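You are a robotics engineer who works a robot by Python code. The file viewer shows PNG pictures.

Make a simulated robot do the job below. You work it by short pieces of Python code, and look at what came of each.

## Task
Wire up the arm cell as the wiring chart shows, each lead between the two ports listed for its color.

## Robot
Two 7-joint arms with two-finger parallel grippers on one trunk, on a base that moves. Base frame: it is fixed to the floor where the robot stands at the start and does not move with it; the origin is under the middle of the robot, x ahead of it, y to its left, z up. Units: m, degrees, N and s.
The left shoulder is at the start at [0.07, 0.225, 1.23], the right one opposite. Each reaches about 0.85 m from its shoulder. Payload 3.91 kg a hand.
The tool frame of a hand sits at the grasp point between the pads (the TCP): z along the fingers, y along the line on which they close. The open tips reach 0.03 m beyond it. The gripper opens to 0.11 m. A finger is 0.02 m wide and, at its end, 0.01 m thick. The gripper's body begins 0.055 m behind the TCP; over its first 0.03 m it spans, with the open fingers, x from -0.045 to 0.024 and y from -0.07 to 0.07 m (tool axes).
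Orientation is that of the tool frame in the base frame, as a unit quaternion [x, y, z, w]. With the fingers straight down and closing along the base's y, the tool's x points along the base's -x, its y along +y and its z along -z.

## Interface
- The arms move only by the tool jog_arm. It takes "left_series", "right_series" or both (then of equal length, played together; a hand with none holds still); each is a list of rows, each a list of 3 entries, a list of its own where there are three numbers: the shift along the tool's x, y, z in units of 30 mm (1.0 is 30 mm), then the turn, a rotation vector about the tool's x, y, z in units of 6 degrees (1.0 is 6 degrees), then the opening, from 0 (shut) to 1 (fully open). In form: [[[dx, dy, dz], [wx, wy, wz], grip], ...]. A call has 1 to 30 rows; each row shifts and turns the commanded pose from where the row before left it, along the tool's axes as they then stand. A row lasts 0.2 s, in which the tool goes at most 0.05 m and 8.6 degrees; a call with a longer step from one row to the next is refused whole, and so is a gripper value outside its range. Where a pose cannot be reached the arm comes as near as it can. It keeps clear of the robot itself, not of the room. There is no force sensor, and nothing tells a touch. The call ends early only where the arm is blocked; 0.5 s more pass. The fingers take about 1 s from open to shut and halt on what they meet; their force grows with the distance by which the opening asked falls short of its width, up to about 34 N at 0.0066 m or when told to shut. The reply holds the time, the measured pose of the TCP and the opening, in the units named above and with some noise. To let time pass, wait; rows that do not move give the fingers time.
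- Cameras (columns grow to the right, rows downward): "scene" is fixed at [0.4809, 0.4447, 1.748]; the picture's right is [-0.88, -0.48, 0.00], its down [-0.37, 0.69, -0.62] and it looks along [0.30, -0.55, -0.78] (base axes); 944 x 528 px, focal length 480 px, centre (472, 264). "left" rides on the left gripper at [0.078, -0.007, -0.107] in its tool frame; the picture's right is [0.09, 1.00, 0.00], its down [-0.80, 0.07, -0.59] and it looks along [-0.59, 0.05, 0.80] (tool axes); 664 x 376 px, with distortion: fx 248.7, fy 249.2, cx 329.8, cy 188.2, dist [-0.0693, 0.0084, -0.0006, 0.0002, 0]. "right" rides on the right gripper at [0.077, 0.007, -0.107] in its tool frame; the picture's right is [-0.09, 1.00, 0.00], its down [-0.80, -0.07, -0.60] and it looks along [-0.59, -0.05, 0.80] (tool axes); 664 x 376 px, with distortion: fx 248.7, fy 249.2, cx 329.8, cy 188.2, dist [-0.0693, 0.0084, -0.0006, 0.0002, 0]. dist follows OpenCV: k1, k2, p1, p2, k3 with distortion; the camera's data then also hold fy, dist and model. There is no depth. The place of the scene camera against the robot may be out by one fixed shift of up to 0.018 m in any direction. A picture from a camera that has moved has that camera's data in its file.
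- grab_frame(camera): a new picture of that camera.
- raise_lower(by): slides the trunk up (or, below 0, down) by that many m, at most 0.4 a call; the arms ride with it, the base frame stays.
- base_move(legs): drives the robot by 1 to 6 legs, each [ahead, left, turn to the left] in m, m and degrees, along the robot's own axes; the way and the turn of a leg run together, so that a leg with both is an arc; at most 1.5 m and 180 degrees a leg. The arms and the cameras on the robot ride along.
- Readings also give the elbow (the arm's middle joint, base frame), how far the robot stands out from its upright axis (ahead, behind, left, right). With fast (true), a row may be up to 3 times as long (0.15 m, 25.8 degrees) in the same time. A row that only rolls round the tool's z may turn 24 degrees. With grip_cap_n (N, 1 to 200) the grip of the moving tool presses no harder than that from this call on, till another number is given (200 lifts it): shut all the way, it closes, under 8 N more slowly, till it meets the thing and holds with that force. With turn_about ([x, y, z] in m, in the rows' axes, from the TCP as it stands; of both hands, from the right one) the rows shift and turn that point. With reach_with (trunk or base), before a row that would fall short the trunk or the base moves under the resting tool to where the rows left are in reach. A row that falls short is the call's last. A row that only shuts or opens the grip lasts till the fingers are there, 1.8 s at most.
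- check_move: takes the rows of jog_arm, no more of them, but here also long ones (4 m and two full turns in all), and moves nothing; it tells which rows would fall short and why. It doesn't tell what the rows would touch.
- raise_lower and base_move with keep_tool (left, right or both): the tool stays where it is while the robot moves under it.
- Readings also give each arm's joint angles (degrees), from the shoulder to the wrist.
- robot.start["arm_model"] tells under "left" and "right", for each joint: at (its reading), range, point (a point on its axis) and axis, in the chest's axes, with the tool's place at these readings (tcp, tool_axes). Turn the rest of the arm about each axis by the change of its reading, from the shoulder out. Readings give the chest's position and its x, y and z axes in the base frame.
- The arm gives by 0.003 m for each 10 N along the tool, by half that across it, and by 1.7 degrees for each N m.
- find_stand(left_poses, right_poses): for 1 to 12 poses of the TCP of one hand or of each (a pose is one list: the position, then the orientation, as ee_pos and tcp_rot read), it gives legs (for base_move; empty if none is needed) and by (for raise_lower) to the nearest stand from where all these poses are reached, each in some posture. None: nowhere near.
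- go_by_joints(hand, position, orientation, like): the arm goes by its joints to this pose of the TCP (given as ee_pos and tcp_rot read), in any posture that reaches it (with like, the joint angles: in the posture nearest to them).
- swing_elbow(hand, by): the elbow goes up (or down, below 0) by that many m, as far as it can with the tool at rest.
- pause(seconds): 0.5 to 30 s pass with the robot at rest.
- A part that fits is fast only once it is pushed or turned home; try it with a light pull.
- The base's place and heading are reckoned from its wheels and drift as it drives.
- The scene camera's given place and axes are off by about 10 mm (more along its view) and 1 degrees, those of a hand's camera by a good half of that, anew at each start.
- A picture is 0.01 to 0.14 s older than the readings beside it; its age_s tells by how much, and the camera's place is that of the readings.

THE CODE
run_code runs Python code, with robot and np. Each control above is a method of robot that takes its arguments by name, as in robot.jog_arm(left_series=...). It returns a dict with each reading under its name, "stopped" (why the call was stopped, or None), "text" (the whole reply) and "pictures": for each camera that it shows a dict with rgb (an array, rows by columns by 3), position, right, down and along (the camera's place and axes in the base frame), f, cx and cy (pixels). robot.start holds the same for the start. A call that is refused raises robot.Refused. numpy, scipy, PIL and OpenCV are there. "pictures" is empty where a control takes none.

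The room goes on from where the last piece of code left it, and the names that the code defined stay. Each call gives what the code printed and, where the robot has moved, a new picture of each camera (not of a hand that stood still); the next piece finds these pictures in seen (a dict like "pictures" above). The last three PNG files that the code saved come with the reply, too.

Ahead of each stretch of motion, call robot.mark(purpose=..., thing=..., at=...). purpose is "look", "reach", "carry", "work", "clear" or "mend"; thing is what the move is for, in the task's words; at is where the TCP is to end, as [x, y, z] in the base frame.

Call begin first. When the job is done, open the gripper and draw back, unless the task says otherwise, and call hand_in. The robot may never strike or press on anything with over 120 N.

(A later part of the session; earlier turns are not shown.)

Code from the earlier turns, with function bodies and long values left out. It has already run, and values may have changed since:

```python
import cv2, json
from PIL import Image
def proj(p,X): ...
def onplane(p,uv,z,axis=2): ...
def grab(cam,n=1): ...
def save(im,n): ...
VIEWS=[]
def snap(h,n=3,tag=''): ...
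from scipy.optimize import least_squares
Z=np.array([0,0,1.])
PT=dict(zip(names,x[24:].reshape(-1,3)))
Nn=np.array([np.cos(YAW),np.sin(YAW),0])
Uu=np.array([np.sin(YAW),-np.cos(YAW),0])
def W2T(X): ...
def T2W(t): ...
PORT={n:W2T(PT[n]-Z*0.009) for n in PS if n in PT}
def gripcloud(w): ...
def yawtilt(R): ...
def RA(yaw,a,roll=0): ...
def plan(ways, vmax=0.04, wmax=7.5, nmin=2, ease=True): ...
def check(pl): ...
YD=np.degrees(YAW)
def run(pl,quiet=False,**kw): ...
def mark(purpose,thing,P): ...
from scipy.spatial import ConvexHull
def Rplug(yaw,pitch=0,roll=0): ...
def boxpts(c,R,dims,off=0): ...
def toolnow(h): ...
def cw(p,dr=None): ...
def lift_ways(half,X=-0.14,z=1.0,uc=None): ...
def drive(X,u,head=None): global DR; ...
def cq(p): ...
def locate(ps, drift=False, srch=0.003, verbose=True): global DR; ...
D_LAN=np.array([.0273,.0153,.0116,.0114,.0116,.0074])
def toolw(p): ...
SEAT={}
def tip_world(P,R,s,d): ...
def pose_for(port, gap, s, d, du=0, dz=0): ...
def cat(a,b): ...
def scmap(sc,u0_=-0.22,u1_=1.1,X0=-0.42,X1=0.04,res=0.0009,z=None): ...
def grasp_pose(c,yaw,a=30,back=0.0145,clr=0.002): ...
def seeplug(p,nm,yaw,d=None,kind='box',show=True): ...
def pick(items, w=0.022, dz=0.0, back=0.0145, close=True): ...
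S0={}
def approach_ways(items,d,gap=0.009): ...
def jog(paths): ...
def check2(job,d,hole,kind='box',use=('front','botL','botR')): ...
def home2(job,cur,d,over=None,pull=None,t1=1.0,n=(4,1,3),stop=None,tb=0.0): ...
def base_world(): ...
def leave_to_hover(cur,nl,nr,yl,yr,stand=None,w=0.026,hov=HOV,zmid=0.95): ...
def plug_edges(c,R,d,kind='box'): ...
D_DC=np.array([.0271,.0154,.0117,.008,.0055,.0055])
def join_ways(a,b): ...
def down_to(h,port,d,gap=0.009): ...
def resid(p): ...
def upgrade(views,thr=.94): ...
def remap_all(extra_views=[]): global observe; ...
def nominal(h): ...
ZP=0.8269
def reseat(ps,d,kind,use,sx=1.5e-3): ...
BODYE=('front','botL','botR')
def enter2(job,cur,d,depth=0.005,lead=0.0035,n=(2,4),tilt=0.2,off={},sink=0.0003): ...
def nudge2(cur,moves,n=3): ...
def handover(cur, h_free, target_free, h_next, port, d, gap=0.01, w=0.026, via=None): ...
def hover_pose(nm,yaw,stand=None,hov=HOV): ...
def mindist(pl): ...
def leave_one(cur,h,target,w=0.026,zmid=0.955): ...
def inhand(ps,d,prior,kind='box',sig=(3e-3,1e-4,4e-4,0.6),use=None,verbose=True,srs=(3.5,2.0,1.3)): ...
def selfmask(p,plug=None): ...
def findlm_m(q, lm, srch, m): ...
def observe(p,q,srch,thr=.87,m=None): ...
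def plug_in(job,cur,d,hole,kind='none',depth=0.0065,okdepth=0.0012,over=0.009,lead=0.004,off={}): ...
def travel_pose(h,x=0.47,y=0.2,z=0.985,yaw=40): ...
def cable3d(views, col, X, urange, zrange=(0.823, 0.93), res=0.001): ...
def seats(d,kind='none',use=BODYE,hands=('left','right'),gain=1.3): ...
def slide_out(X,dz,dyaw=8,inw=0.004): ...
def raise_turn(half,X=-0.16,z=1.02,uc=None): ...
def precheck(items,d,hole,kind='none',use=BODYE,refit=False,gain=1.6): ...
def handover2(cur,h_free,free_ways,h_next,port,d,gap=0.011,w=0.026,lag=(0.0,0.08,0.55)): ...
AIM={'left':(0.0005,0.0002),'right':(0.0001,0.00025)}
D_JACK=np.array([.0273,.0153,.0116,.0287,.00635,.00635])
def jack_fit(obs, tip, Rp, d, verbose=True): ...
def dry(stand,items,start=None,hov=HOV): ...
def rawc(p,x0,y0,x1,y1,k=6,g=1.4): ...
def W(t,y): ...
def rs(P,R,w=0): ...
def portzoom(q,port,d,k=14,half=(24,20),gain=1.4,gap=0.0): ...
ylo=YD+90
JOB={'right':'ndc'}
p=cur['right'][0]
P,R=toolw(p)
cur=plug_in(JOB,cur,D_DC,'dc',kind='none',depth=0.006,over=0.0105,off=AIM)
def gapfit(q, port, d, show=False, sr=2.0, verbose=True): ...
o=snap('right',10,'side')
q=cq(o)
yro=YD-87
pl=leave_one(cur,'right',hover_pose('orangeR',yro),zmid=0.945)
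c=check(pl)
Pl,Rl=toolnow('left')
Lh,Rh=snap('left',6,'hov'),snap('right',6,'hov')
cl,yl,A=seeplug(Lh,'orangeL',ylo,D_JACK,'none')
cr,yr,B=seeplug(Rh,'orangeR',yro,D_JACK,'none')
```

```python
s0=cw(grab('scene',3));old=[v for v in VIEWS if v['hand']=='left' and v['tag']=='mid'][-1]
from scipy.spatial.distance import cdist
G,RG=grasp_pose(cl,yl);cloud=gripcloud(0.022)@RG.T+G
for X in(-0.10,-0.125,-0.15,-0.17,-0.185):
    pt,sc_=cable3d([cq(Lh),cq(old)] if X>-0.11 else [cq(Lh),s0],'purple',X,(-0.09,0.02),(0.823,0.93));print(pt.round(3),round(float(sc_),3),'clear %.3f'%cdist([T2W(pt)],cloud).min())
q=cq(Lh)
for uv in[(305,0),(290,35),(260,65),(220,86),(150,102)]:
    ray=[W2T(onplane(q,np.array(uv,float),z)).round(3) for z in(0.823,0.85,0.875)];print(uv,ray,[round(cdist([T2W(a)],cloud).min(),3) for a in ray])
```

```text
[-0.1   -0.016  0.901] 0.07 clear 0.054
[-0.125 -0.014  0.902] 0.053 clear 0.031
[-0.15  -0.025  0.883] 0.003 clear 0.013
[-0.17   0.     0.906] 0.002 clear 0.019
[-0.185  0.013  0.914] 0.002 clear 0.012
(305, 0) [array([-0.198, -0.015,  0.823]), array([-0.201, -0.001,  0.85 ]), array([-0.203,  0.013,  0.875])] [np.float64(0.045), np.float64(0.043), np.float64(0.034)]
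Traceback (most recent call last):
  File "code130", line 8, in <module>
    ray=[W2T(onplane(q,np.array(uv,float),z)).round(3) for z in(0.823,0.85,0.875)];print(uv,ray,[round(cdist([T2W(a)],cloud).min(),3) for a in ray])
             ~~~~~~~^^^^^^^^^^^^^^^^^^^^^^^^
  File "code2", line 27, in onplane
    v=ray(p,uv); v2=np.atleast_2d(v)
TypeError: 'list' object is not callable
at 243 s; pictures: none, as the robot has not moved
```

```python
import linecache,ast
found=[]
for k in list(linecache.cache):
    if str(k).startswith('code'):
        src=''.join(linecache.cache[k][2])
        try:tr=ast.parse(src)
        except Exception:continue
        for nd in tr.body:
            if isinstance(nd,ast.FunctionDef) and nd.name=='ray':found.append((int(k[4:]),ast.get_source_segment(src,nd)))
found.sort();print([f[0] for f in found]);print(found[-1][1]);exec(found[-1][1],globals())
for uv in[(305,0),(290,35),(260,65),(220,86),(150,102),(80,104),(0,101)]:
    pts_=[W2T(onplane(q,np.array(uv,float),z_)).round(3) for z_ in(0.823,0.85,0.875,0.90)];print(uv,*pts_,[round(float(cdist([T2W(a_)],cloud).min()),3) for a_ in pts_])
save(scmap(grab('scene',3),u0_=-0.2,u1_=0.3,X0=-0.3,res=0.0007),'a.png')
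```

```text
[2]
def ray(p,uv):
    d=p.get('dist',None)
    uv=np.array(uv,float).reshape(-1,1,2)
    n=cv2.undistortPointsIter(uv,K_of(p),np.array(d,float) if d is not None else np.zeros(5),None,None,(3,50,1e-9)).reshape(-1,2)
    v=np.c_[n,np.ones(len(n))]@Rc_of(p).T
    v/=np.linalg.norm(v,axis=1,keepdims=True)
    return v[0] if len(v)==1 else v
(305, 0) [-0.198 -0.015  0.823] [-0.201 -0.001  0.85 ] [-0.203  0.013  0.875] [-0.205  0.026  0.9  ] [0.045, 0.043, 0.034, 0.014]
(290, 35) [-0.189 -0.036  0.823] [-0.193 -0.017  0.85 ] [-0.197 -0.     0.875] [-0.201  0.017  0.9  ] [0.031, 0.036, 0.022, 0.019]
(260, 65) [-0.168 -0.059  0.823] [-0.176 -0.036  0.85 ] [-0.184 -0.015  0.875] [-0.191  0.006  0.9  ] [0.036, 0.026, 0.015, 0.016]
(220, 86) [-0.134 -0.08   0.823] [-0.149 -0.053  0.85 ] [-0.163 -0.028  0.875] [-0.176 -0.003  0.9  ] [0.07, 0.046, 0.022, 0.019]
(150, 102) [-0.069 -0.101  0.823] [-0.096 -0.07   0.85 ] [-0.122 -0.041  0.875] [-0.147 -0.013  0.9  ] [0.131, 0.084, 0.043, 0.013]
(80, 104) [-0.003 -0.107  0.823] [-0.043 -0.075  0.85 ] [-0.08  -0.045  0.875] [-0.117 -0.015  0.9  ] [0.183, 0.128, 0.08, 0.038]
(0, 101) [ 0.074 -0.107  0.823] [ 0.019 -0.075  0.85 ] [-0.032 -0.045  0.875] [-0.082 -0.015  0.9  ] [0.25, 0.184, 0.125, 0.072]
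at 243 s; pictures: a.png
```

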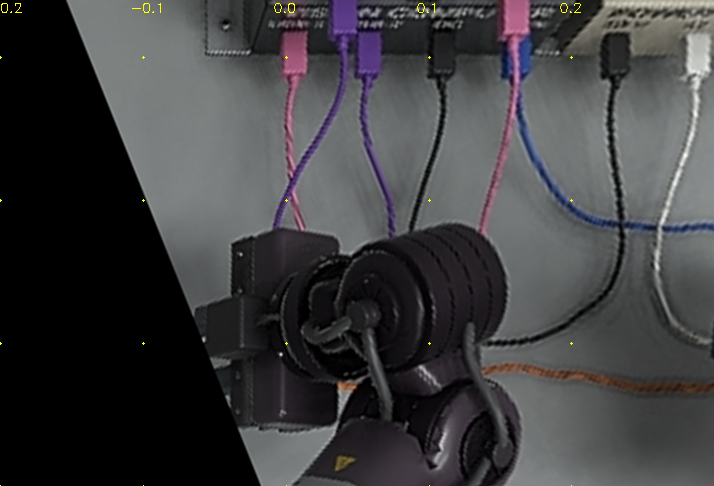

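```python
r=pick({'left':(Lh,cl,yl),'right':(Rh,cr,yr)},w=0.022,dz=0.0003)
Lg,Rg=seats(D_JACK,'none')
```

```text
left T [-0.2245 -0.0602  0.8532] err mm [-1.   1.5 -0.5] ypr [97.8  30.04  0.05] w 0.0149 q [8.2, 26.0, -49.4, 83.1, 67.3, -92.9, 68.4]
right T [-0.223   0.3819  0.8545] err mm [-0.5  0.6  0.8] ypr [-82.95  29.93  -0.25] w 0.0148 q [21.4, 15.6, -71.2, 76.0, 60.9, -104.4, 90.4]
loc left 0 rms px 0.00 nudge mm [0. 0. 0.] deg [0. 0. 0.] DR 
loc right 3 rms px 0.04 nudge mm [ 0.5  0.6 -0.3] deg [0.02 0.02 0.08] DR 
left from table [ 15.93  -0.97 -26.33] -0.04
seat mm [ 15.69  -0.   -26.55] pitch -0.08 [('front', 0.06), ('botL', -0.09)]
right from table [ 14.54  -0.08 -27.26] 0.1
seat mm [ 14.42  -0.   -26.7 ] pitch 0.29 [('front', -0.31), ('botL', 0.19), ('botR', 0.23)]
at 245 s; pictures: scene, right, left, a.png
```

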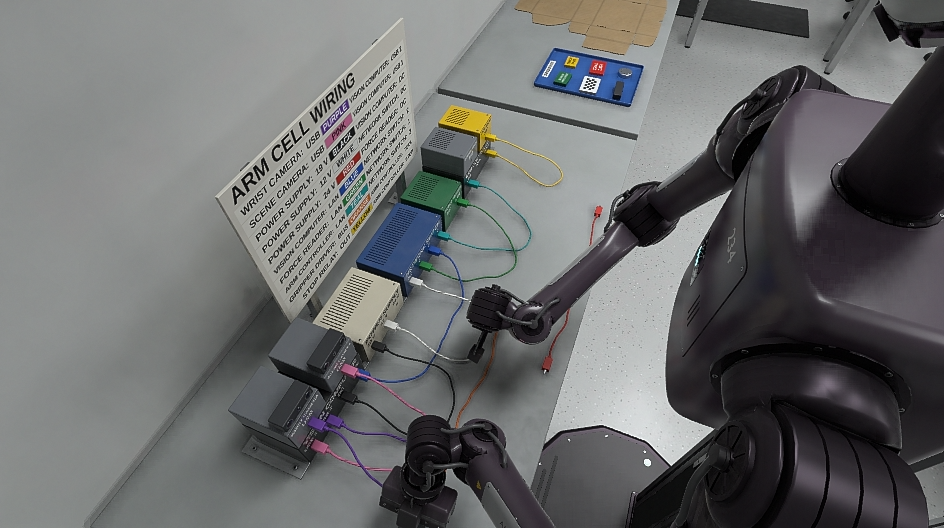

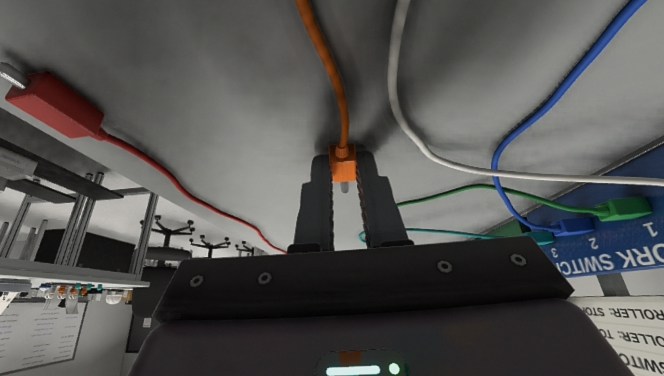

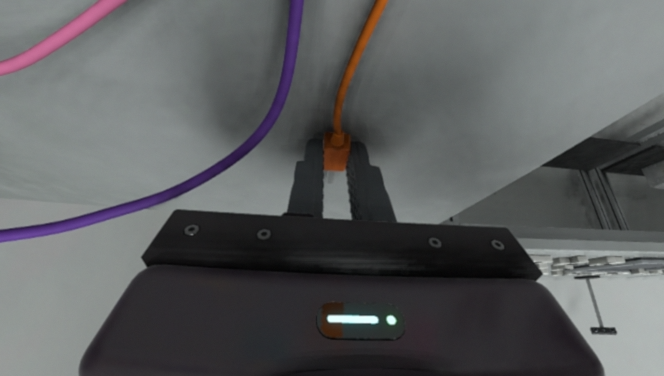

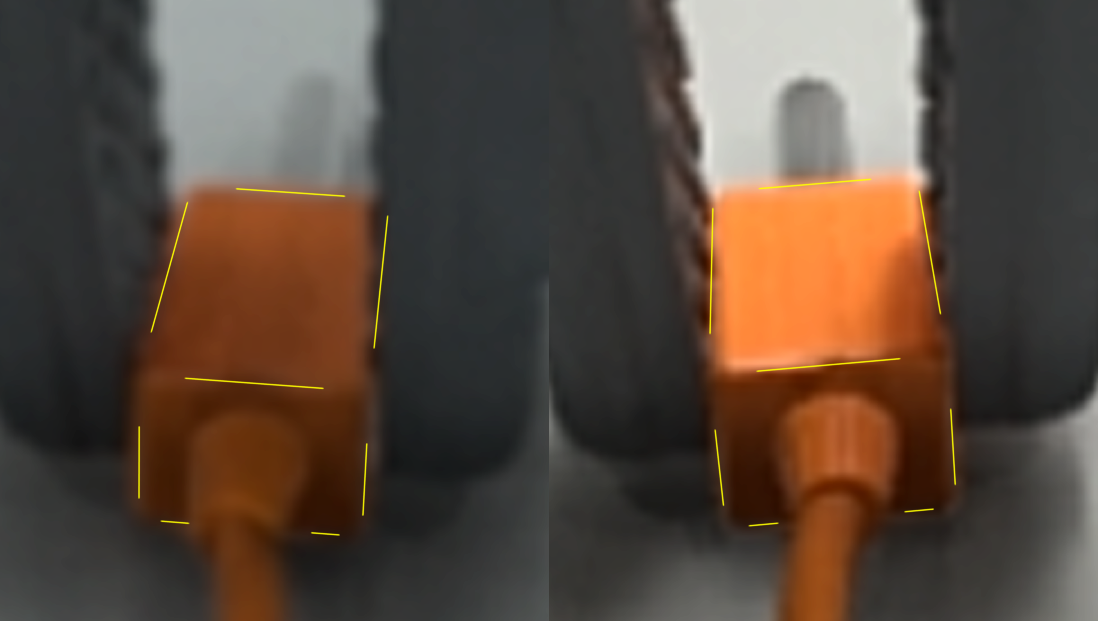

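```python
ub=W2T(base_world()[0])[1];stand=(-0.63,0.745)
ways=lift_ways(0.108,X=-0.15,z=1.035,uc=ub-0.052)
for h,t,y in(('left',[-0.215,-0.005,0.975],42),('right',[-0.215,0.345,0.975],-42)):
    ways[h][2]=(T2W(t),RA(YD+y,30),0);a=ways[h][1];ways[h][1]=(a[0]-Nn*0.004,a[1],0)
pl=plan(ways,vmax=0.035);c=check(pl);print(c['text'][:300]);mindist(pl);print(len(pl['left']));assert 'every row' in c['text']
Rr=[ways['right'][0],ways['right'][2],ways['right'][3],rs(*pose_for('tool',0.011,SEAT['right'],D_JACK)),rs(*pose_for('tool',-0.038,SEAT['right'],D_JACK))]
L=[ways['left'][0],ways['left'][2],ways['left'][3],ways['left'][3],ways['left'][3]]
c=check(plan({'left':L,'right':Rr},vmax=0.045,wmax=8.3,ease=False));print(c['text'][:300]);assert 'every row' in c['text']
mark('carry','orange lead to arm controller tool port',pose_for('tool',0.011,SEAT['right'],D_JACK)[0]);r=run(pl)
r=drive(*stand)
Lp,Rp_=snap('left',6,'mid'),snap('right',6,'mid');locate([Lp,Rp_],drift=True,srch=0.022)
for p in (Lp,Rp_):inhand([p],D_JACK,S0[p['hand']],kind='none',use=BODYE,sig=(6e-4,1e-4,3e-4,0.3))
print(W2T(toolw(Lp)[0]),W2T(toolw(Rp_)[0]),W2T(base_world()[0]))
```

```text
left 17 rows; clearance boxes 0.1278 table -0.0003
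right 17 rows; clearance boxes 0.1527 table 0.0010
every row is in reach
every row is in reach
hands apart >= 0.066
18
left 21 rows; clearance boxes 0.1278 table -0.0003
right 21 rows; clearance boxes -0.0147 table 0.0010
every row is in reach
every row is in reach
left T [-0.1499  0.0712  1.0335] err mm [ 0.1  0.5 -1.5] ypr [ 7.35 30.17  0.09] w 0.0149 q [-6.1, 12.8, -23.5, 120.9, 30.9, -81.7, -4.3]
right T [-0.1503  0.2874  1.0352] err mm [-0.3  0.6  0.2] ypr [ 7.44 30.27 -0.04] w 0.0148 q [12.8, 20.1, -50.3, 114.0, 28.1, -87.1, 24.9]
base None [0.3414, -0.4876, 5.0] [-0.6261  0.7602  0.    ]
loc left 45 rms px 0.09 nudge mm [-0.4 -0.3  0.2] deg [-0.    0.04  0.04] DR [-0.0081  0.0106  0.0363]
loc right 19 rms px 0.07 nudge mm [ 0.3  0.4 -0.5] deg [-0.05  0.02 -0.06] DR [-0.0081  0.0106  0.0363]
seat mm [ 15.43   0.   -26.52] pitch 0.06 [('front', -0.18), ('botL', 0.95), ('botR', 0.03)]
seat mm [ 14.2   -0.   -26.76] pitch 0.32 [('front', -0.02), ('botL', 0.19), ('botR', -0.07)]
[-0.1601  0.5877  1.0345] [-0.159   0.8029  1.0348] [-0.6258  0.7492  0.    ]
at 253 s; pictures: scene, right, left
```

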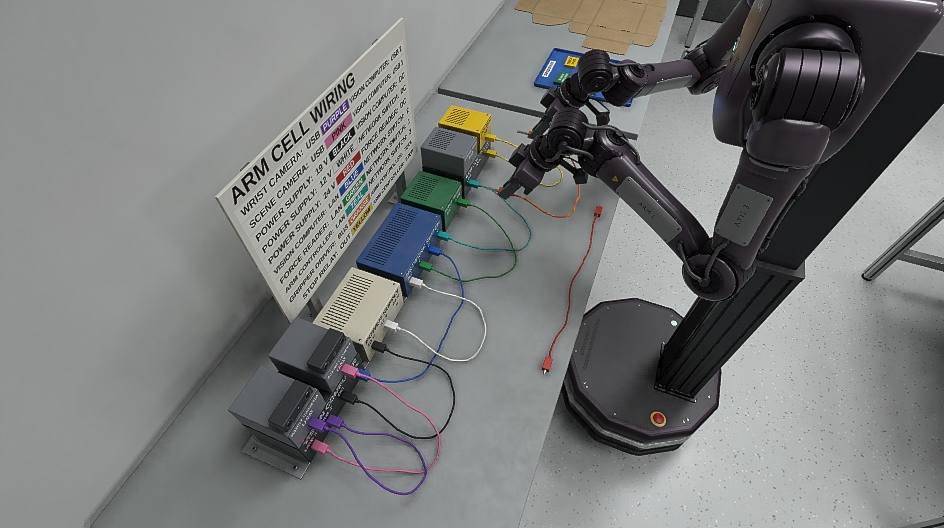

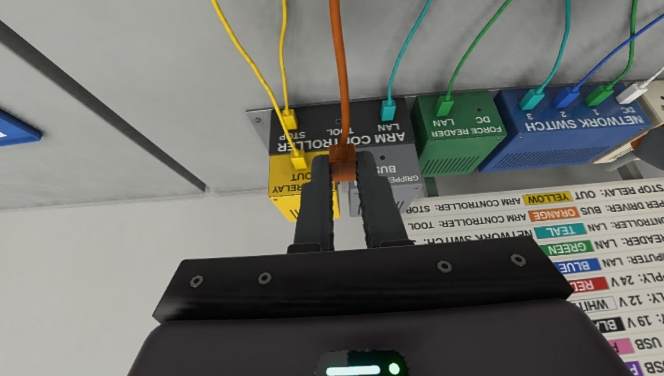

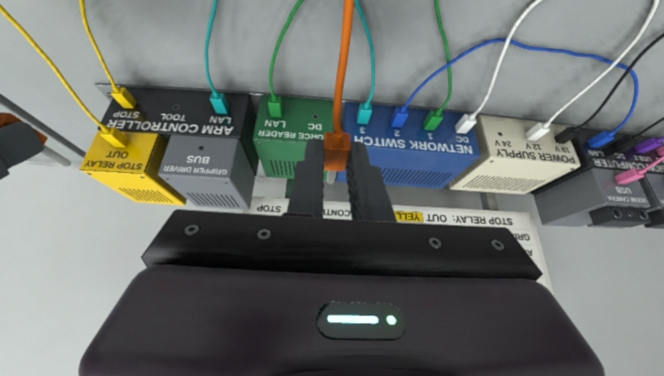

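```python
SEAT['right']=np.array([0.0143,0,-0.02675,0.25]);SEAT['left']=np.array([0.0156,0,-0.02655,0.0])
ways=approach_ways({'right':(Rp_,'tool')},D_JACK,gap=0.010);pl=plan(ways,vmax=0.035);c=check(pl);print(c['text'][:200])
Pl,Rl=toolnow('left');mindist({'right':pl['right'],'left':[(Pl,Rl,0.015)]*len(pl['right'])});assert 'every row' in c['text']
mark('carry','orange plug to arm controller tool port',pl['right'][-1][0]);r=run(pl)
JOB={'right':'tool'};cur=precheck(JOB,D_JACK,'jack',kind='none')
p,P,R,tip,Rp=cur['right'];o=snap('left',6,'side');locate([o])
sh=jack_fit([cq(p),cq(o)],tip,Rp,D_JACK)
```

```text
right 7 rows; clearance boxes 0.0430 table 0.0347
every row is in reach
every row is in reach
hands apart >= 0.075
right T [-0.0666  0.8004  0.8892] err mm [-0.1 -1.7  1. ] ypr [ 7.33 29.87 -0.16] w 0.0148 q [13.0, 3.1, -35.2, 76.6, 14.8, -60.0, 21.7]
loc right 11 rms px 0.08 nudge mm [-0.3 -0.7 -0.6] deg [ 0.03  0.03 -0.02] DR 
seat mm [ 14.3   -0.   -26.65] pitch 0.50 [('front', -0.38), ('botL', 0.26), ('botR', 0.24)]
right tool tip-port mm [-10.42  -1.02   0.43] yaw,tilt,roll [ 0.13 -0.15 -0.13] seat change [-0.12  0.    0.05  0.21]
lean 3.1
loc left 37 rms px 0.09 nudge mm [0.1 0.4 0.2] deg [0.03 0.06 0.02] DR 
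jack shift mm [ 0.43  0.33 -0.37] [('right', 1, np.float64(-0.41), 0.01), ('right', -1, np.float64(-0.48), -0.02), ('right', 0, np.float64(-0.76), -0.37), ('left', 1, np.float64(-0.16), -0.16), ('left', 0, np.float64(0.68), 0.49)]
at 255 s; pictures: scene, right, pre.png, b.png
```

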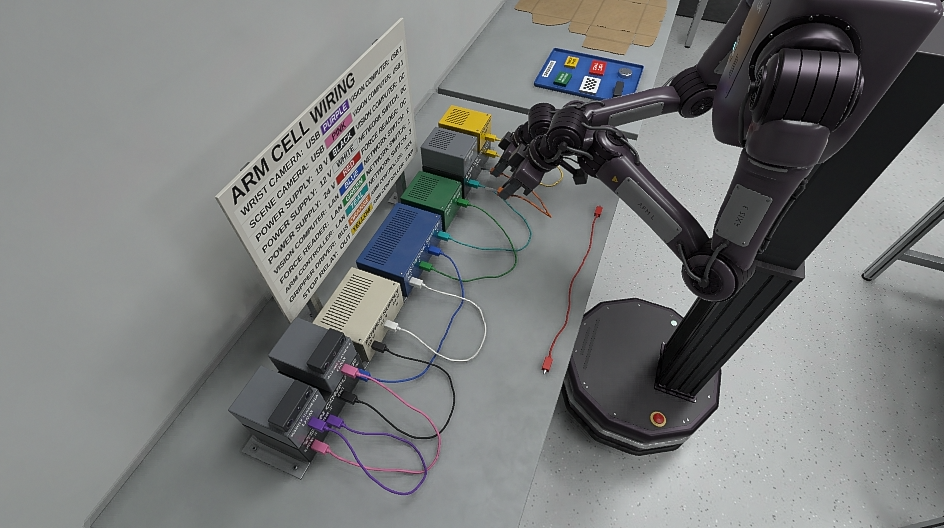

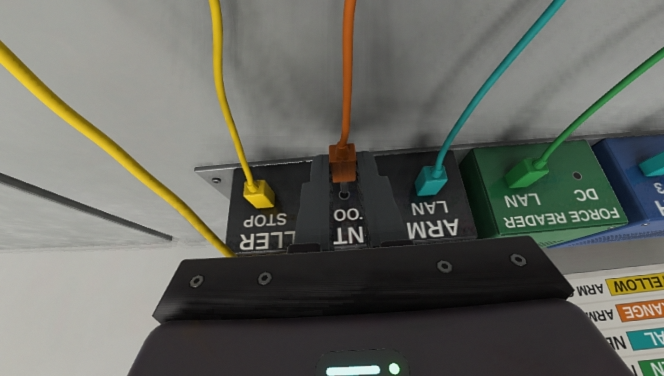

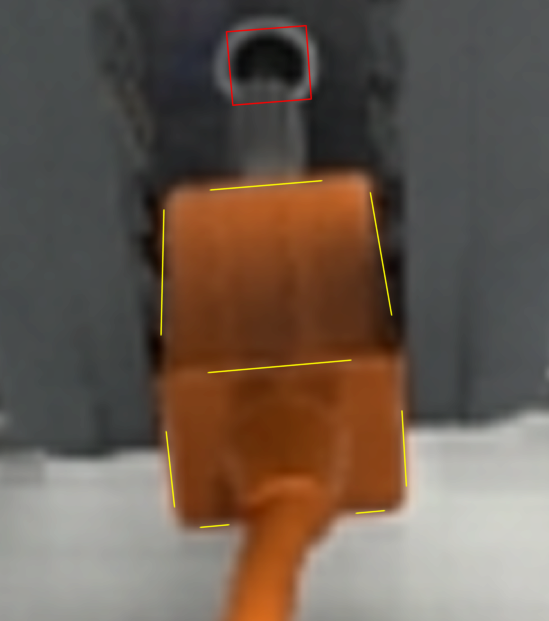

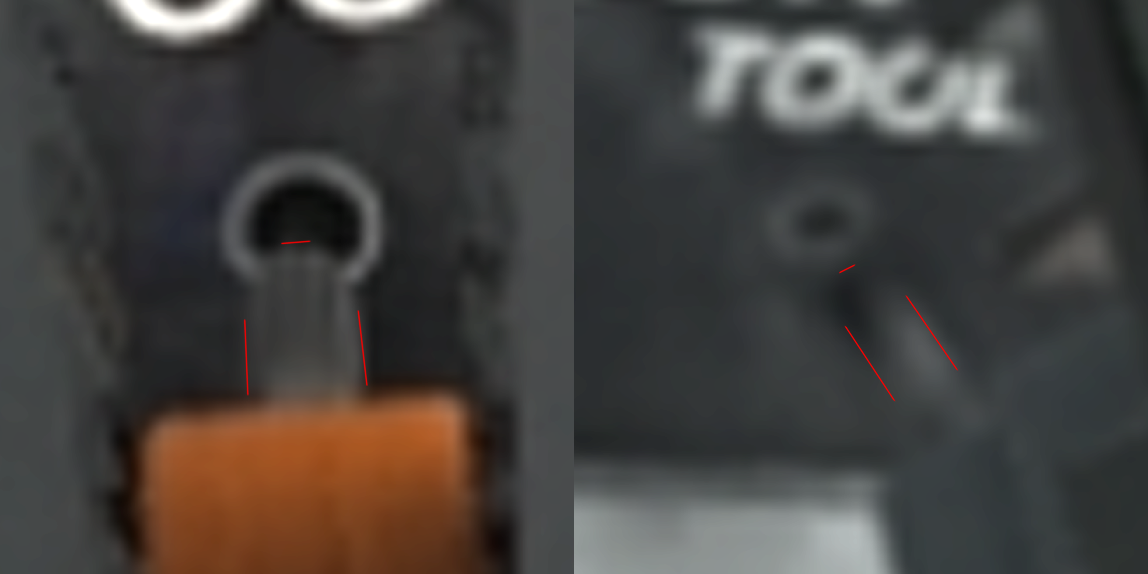

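```python
r=enter2(JOB,cur,D_JACK,depth=0.009,tilt=0.4,sink=0.0005,lead=0.004,n=(2,4),off={'right':(-0.0003,0.0004)});cur=check2(JOB,D_JACK,'jack','none')
if (W2T(cur['right'][3])-PORT['tool'])[0]>0.006:
    r=home2(JOB,cur,D_JACK,over=0.010,t1=1.2,tb=0.1,n=(7,1,3));cur=check2(JOB,D_JACK,'jack','none')
```

```text
right tool tip-port mm [ 8.39 -0.37  0.49] cmd 9.0 yaw,tilt,roll [-0.23  0.3   0.02] seat change mm [0.15 0.12] pitch 0.3 lm 10
lean 2.4 t 256.4
right tool tip-port mm [27.62 -0.19  0.36] cmd 25.9 yaw,tilt,roll [ 0.04 -0.13  0.04] seat change mm [-0.43  0.18] pitch 1.7 lm 9
lean 4.3 t 259.6
at 260 s; pictures: scene, right, a.png
```

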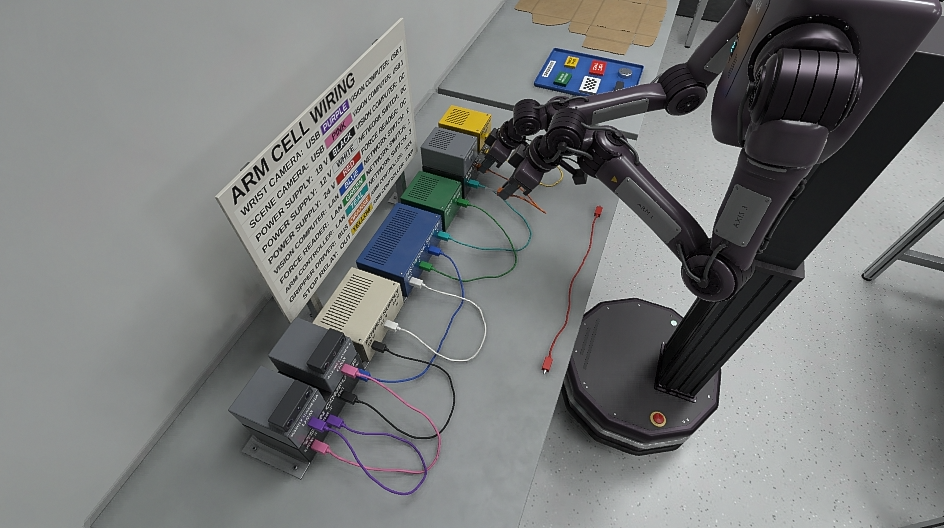

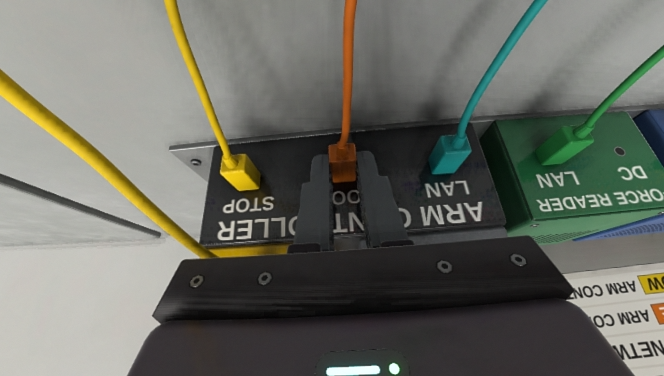

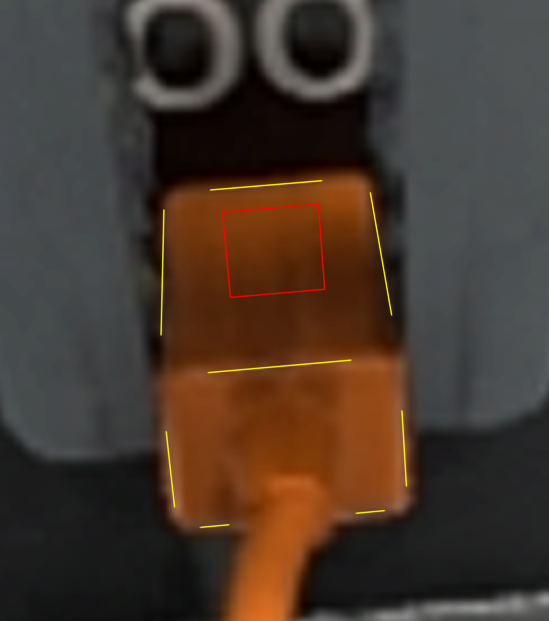

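```python
q=cq(cur['right'][0])
for port,d in(('stop',D_JACK),('alan',D_LAN),('flan',D_LAN)):gapfit(q,port,d)
p,P,R,tip,Rp=cur['right'];P=P-Nn*0.002;up1=P+Z*0.035-Nn*0.018;w=0.026
pn=snap('left',5,'wait');locate([pn]);Pn,Rn=toolw(pn);G,RG=pose_for('bus',0.010,SEAT['left'],D_JACK);Pt,Rt=travel_pose('right',yaw=42)
print(W2T(Pt),W2T(G),W2T(Pn))
A=[(P,R,w),(up1,R,w),(T2W([-0.085,0.825,0.972]),RA(YD-6,30),w),(T2W([-0.12,0.885,0.988]),RA(YD-22,30),w),(T2W(W2T(Pt)+[0.011,-0.022,0.001]),RA(YD-36,30),w),(Pt,Rt,w)]
B=[(Pn,Rn,0),(Pn,Rn,0),(T2W([-0.15,0.598,1.028]),RG,0),(T2W([-0.118,0.665,1.003]),RG,0),(T2W([-0.086,0.733,0.972]),RG,0),(G,RG,0)]
pl=cat({'right':[(P,R,0),(P,R,w)],'left':[(Pn,Rn,0)]*2},plan({'right':A,'left':B},vmax=0.035))
c=check(pl);print(c['text'][:400]);mindist(pl)
for a,b in zip(pl['left'],pl['right']):print(W2T(a[0]).round(3),round(yawtilt(a[1])[0]-YD),W2T(b[0]).round(3),round(yawtilt(b[1])[0]-YD))
```

```text
stop gap 0.03 mm pitch 0.4 bias 0.26 yaw -0.4 du 0.10 dz 0.07 109 rms 0.19
alan gap 0.35 mm pitch 0.4 bias 0.25 yaw 0.1 du -0.34 dz 0.11 117 rms 0.17
flan gap 0.37 mm pitch -0.1 bias 0.22 yaw 0.7 du -0.04 dz 0.07 101 rms 0.41
loc left 33 rms px 0.10 nudge mm [ 0.1 -0.7  0.1] deg [ 0.02  0.08 -0.01] DR 
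[-0.156  0.95   0.985] [-0.068   0.7504  0.9519] [-0.1594  0.5862  1.034 ]
right 11 rows; clearance boxes 0.0073 table 0.0349
left 11 rows; clearance boxes 0.0443 table 0.0984
every row is in reach
every row is in reach
hands apart >= 0.026
[-0.159  0.586  1.034] 0 [-0.031  0.802  0.888] 0
[-0.159  0.586  1.034] 0 [-0.031  0.802  0.888] 0
[-0.159  0.586  1.034] 0 [-0.039  0.802  0.906] 0
[-0.159  0.587  1.034] 0 [-0.056  0.804  0.935] 0
[-0.154  0.593  1.03 ] 0 [-0.076  0.817  0.963] -4
[-0.145  0.607  1.024] 0 [-0.093  0.836  0.977] -9
[-0.13   0.639  1.013] 0 [-0.109  0.864  0.986] -16
[-0.115  0.671  1.   ] 0 [-0.123  0.889  0.988] -23
[-0.103  0.702  0.989] 0 [-0.133  0.907  0.987] -29
[-0.089  0.729  0.975] 0 [-0.143  0.925  0.986] -35
[-0.075  0.745  0.96 ] 0 [-0.152  0.941  0.985] -40
[-0.068  0.75   0.952] 0 [-0.156  0.95   0.985] -42
at 260 s; pictures: scene
```

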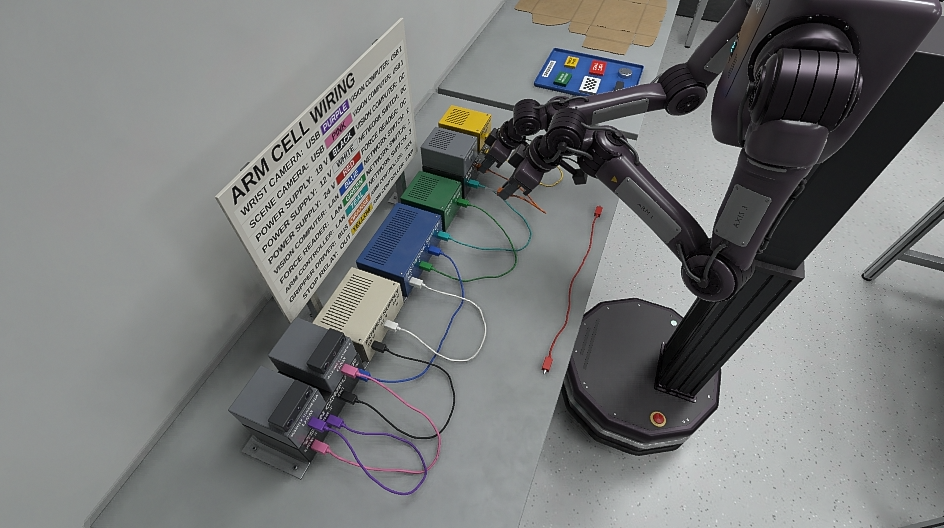

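```python
Pt,Rt=travel_pose('right',x=0.45,y=0.235,yaw=40)
A=[(P,R,w),(up1,R,w),(T2W([-0.088,0.828,0.974]),RA(YD-5,30),w),(T2W([-0.13,0.90,0.988]),RA(YD-20,30),w),(T2W(W2T(Pt)+[0.013,-0.024,0.001]),RA(YD-34,30),w),(Pt,Rt,w)]
pl=cat({'right':[(P,R,0),(P,R,w)],'left':[(Pn,Rn,0)]*2},plan({'right':A,'left':B},vmax=0.035))
c=check(pl);print(c['text'][:400]);mindist(pl);assert 'every row' in c['text']
mark('carry','orange plug to gripper driver bus port',G);r=run(pl)
JOB={'left':'bus'};cur=precheck(JOB,D_JACK,'jack',kind='none')
p,P,R,tip,Rp=cur['left'];sh=jack_fit([cq(p)],tip,Rp,D_JACK)
for port,d in(('tool',D_JACK),('stop',D_JACK),('out',D_JACK),('alan',D_LAN),('flan',D_LAN)):gapfit(cq(p),port,d)
```

```text
right 12 rows; clearance boxes 0.0073 table 0.0349
left 12 rows; clearance boxes 0.0443 table 0.0984
every row is in reach
every row is in reach
hands apart >= 0.061
right T [-0.1754  0.9846  0.9862] err mm [ 0.7 -0.4  1.2] ypr [-33.06  29.69   0.28] w 0.0257 q [6.3, 36.3, -44.7, 113.3, 45.9, -89.7, 43.6]
left T [-0.0683  0.7493  0.9499] err mm [-0.4 -1.1 -2. ] ypr [ 7.01 29.98  0.1 ] w 0.0149 q [16.3, -3.0, -40.6, 79.9, 31.2, -68.1, 9.6]
loc left 20 rms px 0.09 nudge mm [-0.  -0.2  0.6] deg [ 0.03 -0.03 -0.02] DR 
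seat mm [ 15.62   0.   -26.51] pitch 0.06 [('front', -0.2), ('botR', 0.79)]
left bus tip-port mm [-10.36  -0.71  -1.29] yaw,tilt,roll [-0.19  0.01  0.13] seat change [-0.07  0.    0.04  0.14]
lean 3.2
jack shift mm [-0.11 -0.13 -0.11] [('left', 1, np.float64(0.16), 0.01), ('left', 0, np.float64(-0.22), -0.02)]
tool gap 0.38 mm pitch -0.0 bias 0.24 yaw -0.5 du 0.06 dz 0.01 67 rms 0.41
stop gap 0.29 mm pitch -0.6 bias 0.34 yaw -0.7 du 0.04 dz 0.03 90 rms 0.15
out gap -0.43 mm pitch 0.1 bias 0.24 yaw -0.5 du -0.05 dz -0.06 79 rms 0.50
alan gap 0.91 mm pitch -0.1 bias 0.55 yaw -0.1 du -0.03 dz 0.00 49 rms 0.46
flan gap 0.72 mm pitch 1.0 bias 0.30 yaw -0.2 du 0.01 dz -0.00 57 rms 0.16
at 264 s; pictures: scene, right, left, pre.png, b.png
```

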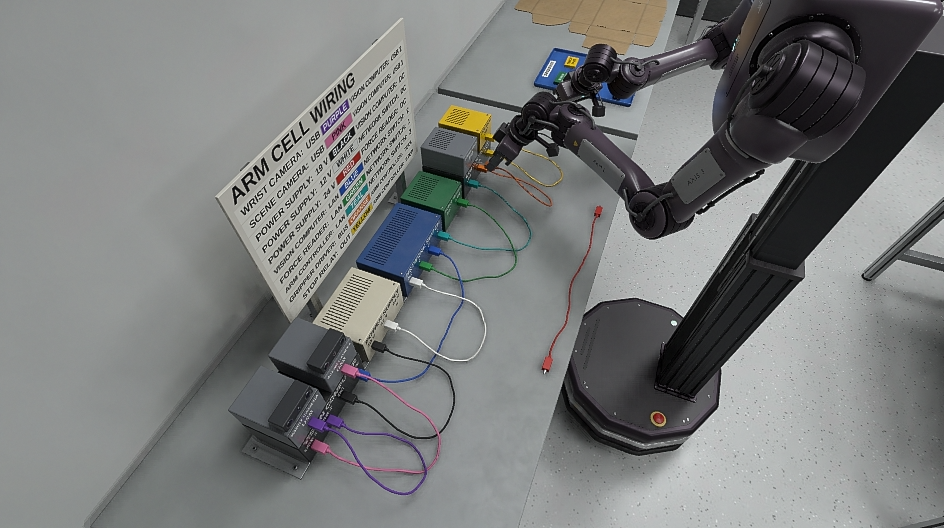

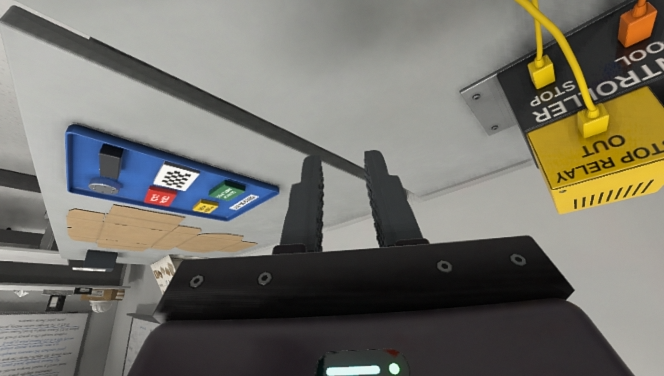

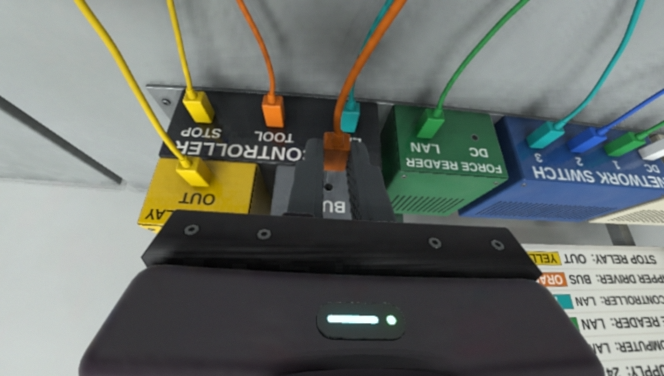

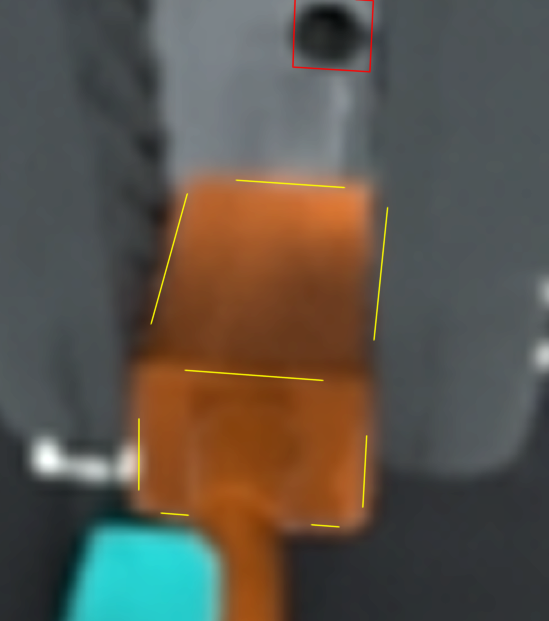

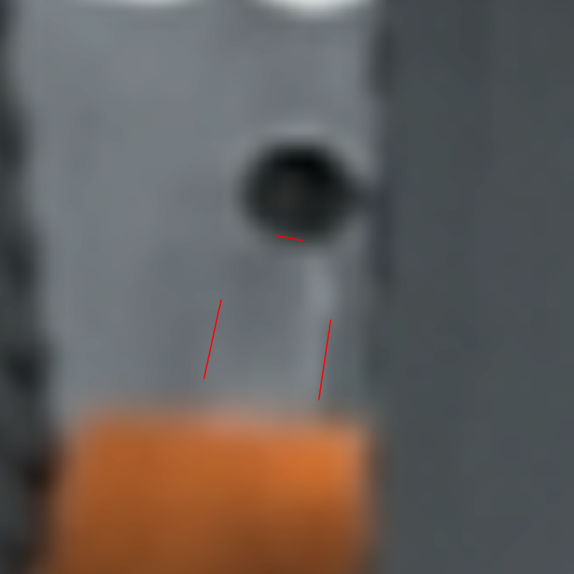

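```python
T=[]
for pp in (Lg,Lp,o,pn):
    P_,R_=toolw(pp);t_,Rq=tip_world(P_,R_,SEAT['left'],D_JACK)
    if pp is Lg:
        # express in the hand's heading
        P_,R_=cur['left'][1:3];qq=dict(cq(cur['left'][0]));qq['rgb']=pp['rgb'];t_,Rq=cur['left'][3:5]
    else:qq=cq(pp)
    jack_fit([qq],t_,Rq,D_JACK);T.append(np.array(Image.open('b.png')))
save(np.hstack([t[100:460,110:470] for t in T]),'a.png')
```

```text
jack shift mm [-0.25  0.45 -0.35] [('left', -1, np.float64(-0.69), -0.04), ('left', 0, np.float64(-0.52), -0.04)]
jack shift mm [-0.24 -0.39 -0.08] [('left', 1, np.float64(0.3), -0.18), ('left', -1, np.float64(0.74), 0.26), ('left', 0, np.float64(-0.32), -0.04)]
jack shift mm [-0.18 -0.35 -0.06] [('left', 1, np.float64(0.32), -0.12), ('left', -1, np.float64(0.6), 0.17), ('left', 0, np.float64(-0.25), -0.03)]
jack shift mm [-0.18 -0.3  -0.08] [('left', 1, np.float64(0.29), -0.09), ('left', -1, np.float64(0.49), 0.12), ('left', 0, np.float64(-0.27), -0.03)]
at 264 s; pictures: b.png, a.png
```

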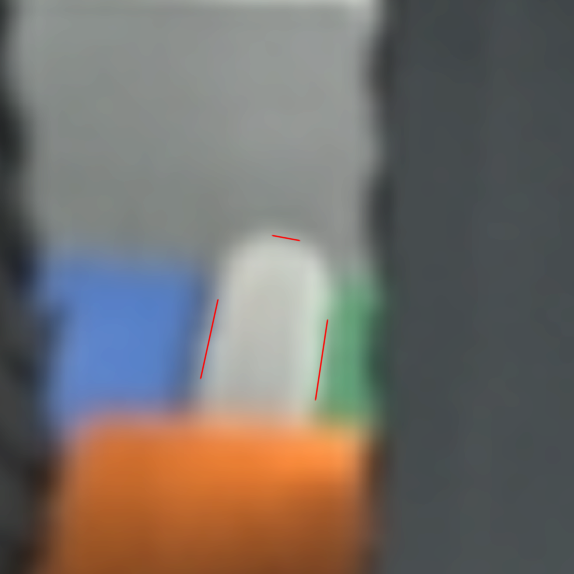

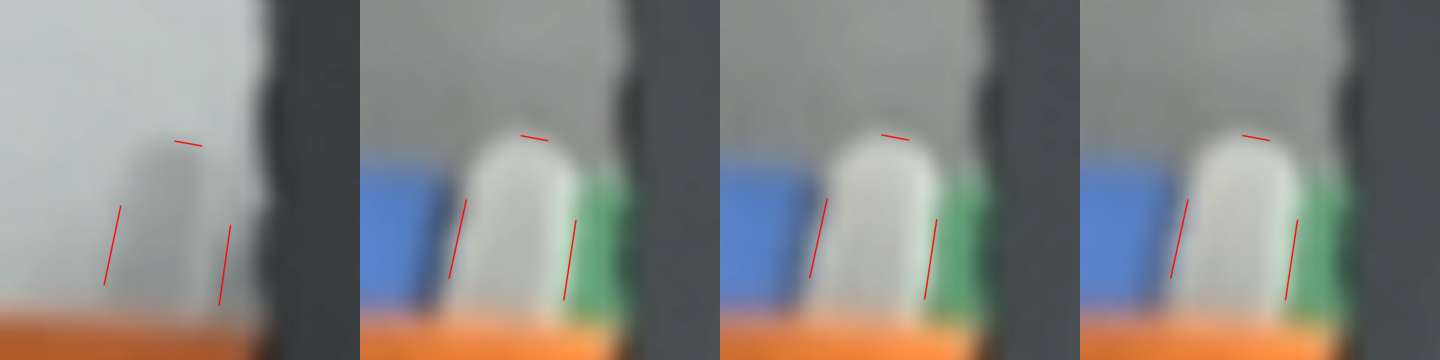

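```python
r=enter2(JOB,cur,D_JACK,depth=0.009,tilt=0.4,sink=0.0005,lead=0.004,n=(2,4),off={'left':(0.0003,0.0003)});cur=check2(JOB,D_JACK,'jack','none')
if (W2T(cur['left'][3])-PORT['bus'])[0]>0.006:
    r=home2(JOB,cur,D_JACK,over=0.010,pull=0.0033,t1=1.2,tb=0.1,n=(7,1,3));cur=check2(JOB,D_JACK,'jack','none')
```

```text
left bus tip-port mm [ 9.08 -0.11 -0.08] cmd 9.0 yaw,tilt,roll [ 0.3  -0.03  0.12] seat change mm [-0.47  0.18] pitch 1.9 lm 21
lean 3.0 t 265.2
left bus tip-port mm [28.8  -0.25 -0.15] cmd 25.4 yaw,tilt,roll [ 0.43 -0.19  0.07] seat change mm [0.03 0.16] pitch 0.6 lm 21
lean 5.3 t 267.7
at 268 s; pictures: scene, left, a.png
```

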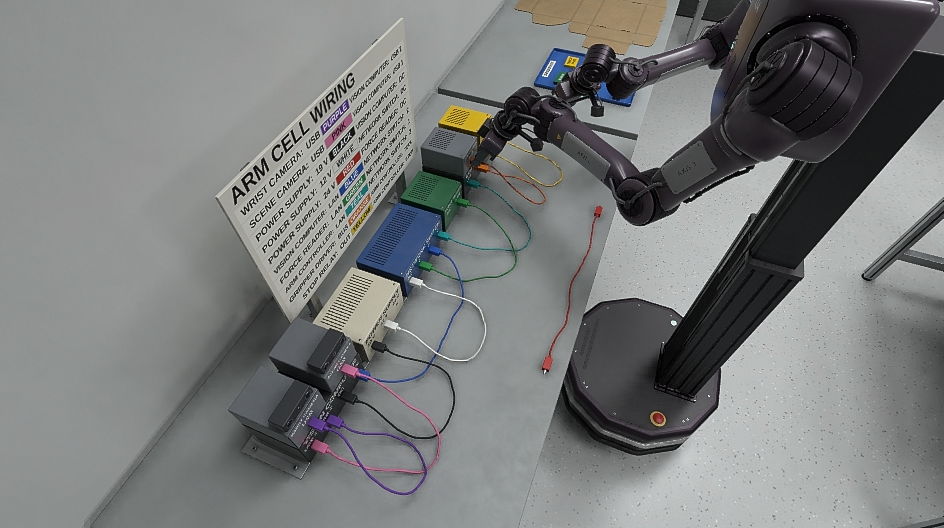

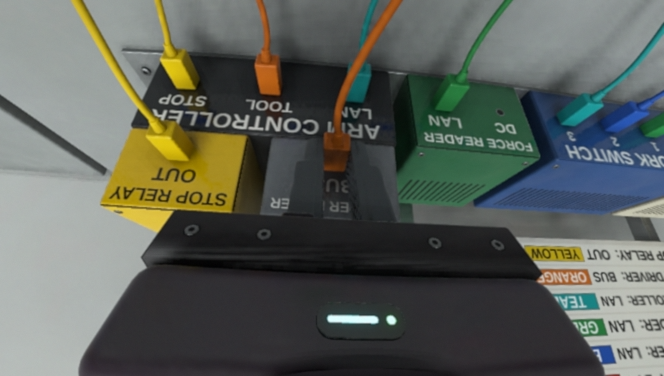

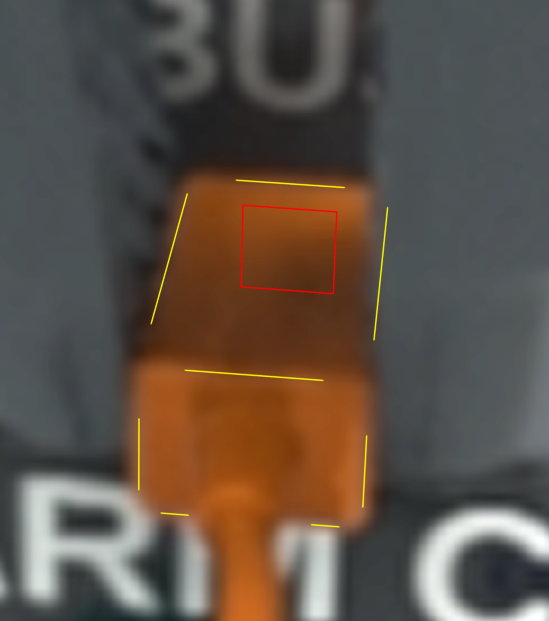

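```python
TIPLEN=0.006
hv=[v for v in VIEWS if v['tag']=='hov'][-4:-2];print([(v['hand'],W2T(toolw(v)[0]).round(3)) for v in hv])
PT['redL']=T2W([-0.343,0.325,ZP]);PT['redR']=T2W([-0.344,0.793,ZP])
cl,yl,A=seeplug(hv[0],'redL',YD+85,D_DC,'none');cr,yr,B=seeplug(hv[1],'redR',YD-95,D_DC,'none');save(np.hstack([A,B]),'a.png')
PT['redL']=cl;PT['redR']=cr
for stand in [(-0.67,0.53),(-0.66,0.53),(-0.68,0.53)]:
    dry(stand,{'left':('redL',yl),'right':('redR',yr)})
    ways={}
    for h,port in(('left','v24'),('right','fdc')):
        P,R=toolnow(h);Pt,Rt=travel_pose(h);ways[h]=[(P,R,0),(Pt,Rt,0),rs(*pose_for(port,0.03,SEAT[h],D_DC)),rs(*pose_for(port,-0.022,SEAT[h],D_DC))]
    c=check(plan(ways,vmax=0.045,wmax=8.2,ease=False));print('insert',c['text'][:300])
```

```text
[('left', array([-0.251,  0.334,  0.905])), ('right', array([-0.277,  0.774,  0.904]))]
redL sil [-0.343   0.324   0.8269] 92.4 0.63 edges [-0.343   0.3244  0.8269] 96.2 rms 0.31 6
redR sil [-0.3435  0.7938  0.8269] -91.9 0.36 edges [-0.3434  0.7939  0.8269] -89.8 rms 0.10 7
left 18 rows; clearance boxes 0.0055 table -0.0001
right 18 rows; clearance boxes 0.1270 table -0.0001
every row is in reach
(-0.67, 0.53) every row is in reach
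left 20 rows; clearance boxes -0.0380 table 0.0345
right 20 rows; clearance boxes -0.0544 table 0.0347
every row is in reach
insert every row is in reach
left 18 rows; clearance boxes 0.0055 table -0.0001
right 18 rows; clearance boxes 0.1270 table -0.0001
every row is in reach
(-0.66, 0.53) every row is in reach
left 20 rows; clearance boxes -0.0380 table 0.0345
right 20 rows; clearance boxes -0.0444 table 0.0347
every row is in reach
insert every row is in reach
left 18 rows; clearance boxes 0.0055 table -0.0001
right 18 rows; clearance boxes 0.1270 table -0.0001
every row is in reach
(-0.68, 0.53) every row is in reach
left 20 rows; clearance boxes -0.0463 table 0.0345
right 20 rows; clearance boxes -0.0644 table 0.0347
every row is in reach
insert every row is in reach
at 268 s; pictures: scene, a.png
```

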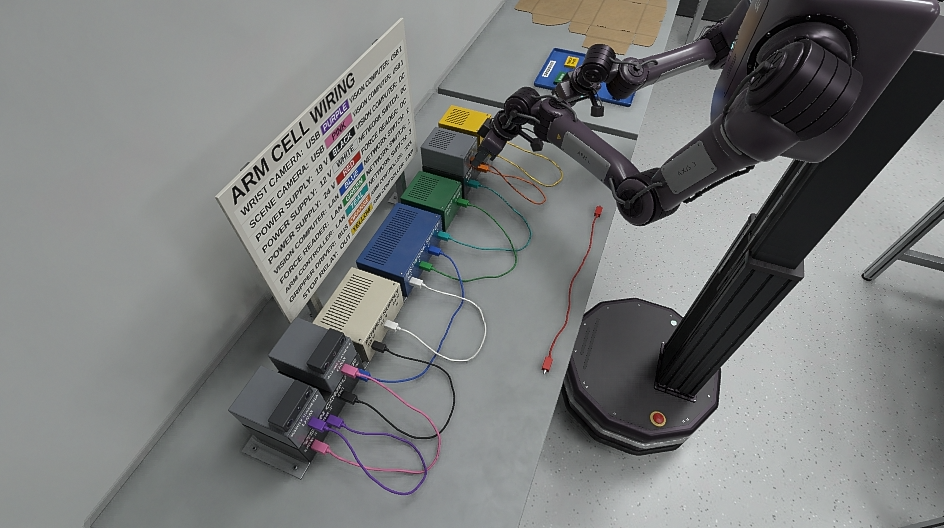

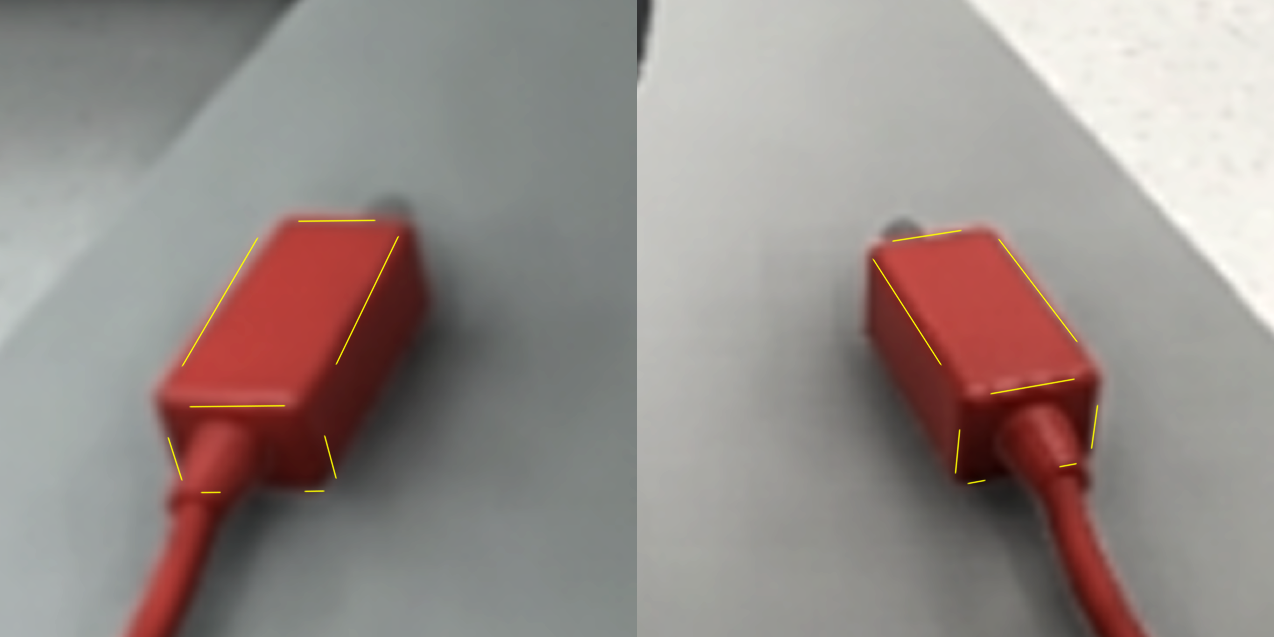

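```python
stand=(-0.67,0.53);yl=YD+93;yr=YD-91
pl=leave_to_hover(cur,'redL','redR',yl,yr,stand=stand,zmid=0.98);c=check(pl);print(c['text'][:300]);mindist(pl)
for a,b in list(zip(pl['left'],pl['right']))[::2]:print(W2T(a[0]).round(3),round(yawtilt(a[1])[0]-YD),W2T(b[0]).round(3),round(yawtilt(b[1])[0]-YD))
assert 'every row' in c['text']
mark('reach','red lead plugs',grasp_pose(cl,yl)[0]);r=run(pl)
r=drive(*stand)
Lh,Rh=snap('left',6,'hov'),snap('right',6,'hov');locate([Lh,Rh],drift=True,srch=0.015)
cl,yl,A=seeplug(Lh,'redL',yl,D_DC,'none');cr,yr,B=seeplug(Rh,'redR',yr,D_DC,'none');save(np.hstack([A,B]),'a.png')
```

```text
left 19 rows; clearance boxes 0.0083 table 0.0499
right 19 rows; clearance boxes 0.1467 table 0.0499
every row is in reach
every row is in reach
hands apart >= 0.040
[-0.032  0.751  0.952] 0 [-0.173  0.984  0.985] -40
[-0.04   0.751  0.969] 0 [-0.179  0.985  0.982] -43
[-0.07   0.745  0.985] 2 [-0.198  0.987  0.979] -50
[-0.102  0.722  0.984] 13 [-0.213  0.989  0.979] -57
[-0.135  0.691  0.983] 29 [-0.226  0.991  0.98 ] -62
[-0.167  0.661  0.981] 44 [-0.24   0.992  0.98 ] -67
[-0.199  0.635  0.974] 56 [-0.254  0.994  0.976] -73
[-0.231  0.61   0.958] 68 [-0.269  0.996  0.959] -79
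[-0.263  0.585  0.933] 80 [-0.284  0.997  0.934] -85
[-0.292  0.563  0.909] 91 [-0.296  0.999  0.909] -90
left T [-0.2959  0.5589  0.9029] err mm [ 1.3  0.1 -0.5] ypr [99.86 29.9  -0.09] w 0.0259 q [22.7, 33.5, -80.4, 100.9, 58.6, -114.1, 104.0]
right T [-0.3021  1.0007  0.9042] err mm [-3.3  1.5  0.8] ypr [-83.81  30.25  -0.08] w 0.0257 q [13.2, 41.8, -70.0, 106.2, 56.4, -108.0, 98.8]
base None [0.2753, -0.273, 4.9] [-0.6725  0.5295  0.    ]
loc left 14 rms px 0.07 nudge mm [ 0.  -0.  -0.2] deg [-0.07 -0.01  0.01] DR [-0.0139  0.0024  0.0417]
loc right 0 rms px 0.00 nudge mm [0. 0. 0.] deg [0. 0. 0.] DR [-0.0139  0.0024  0.0417]
redL sil [-0.3432  0.3241  0.8269] 91.5 0.52 edges [-0.343   0.3238  0.8269] 89.7 rms 0.17 7
redR sil [-0.3415  0.7965  0.8269] -90.1 0.35 edges [-0.3415  0.7965  0.8269] -89.9 rms 0.14 8
at 275 s; pictures: scene, right, left, a.png
```

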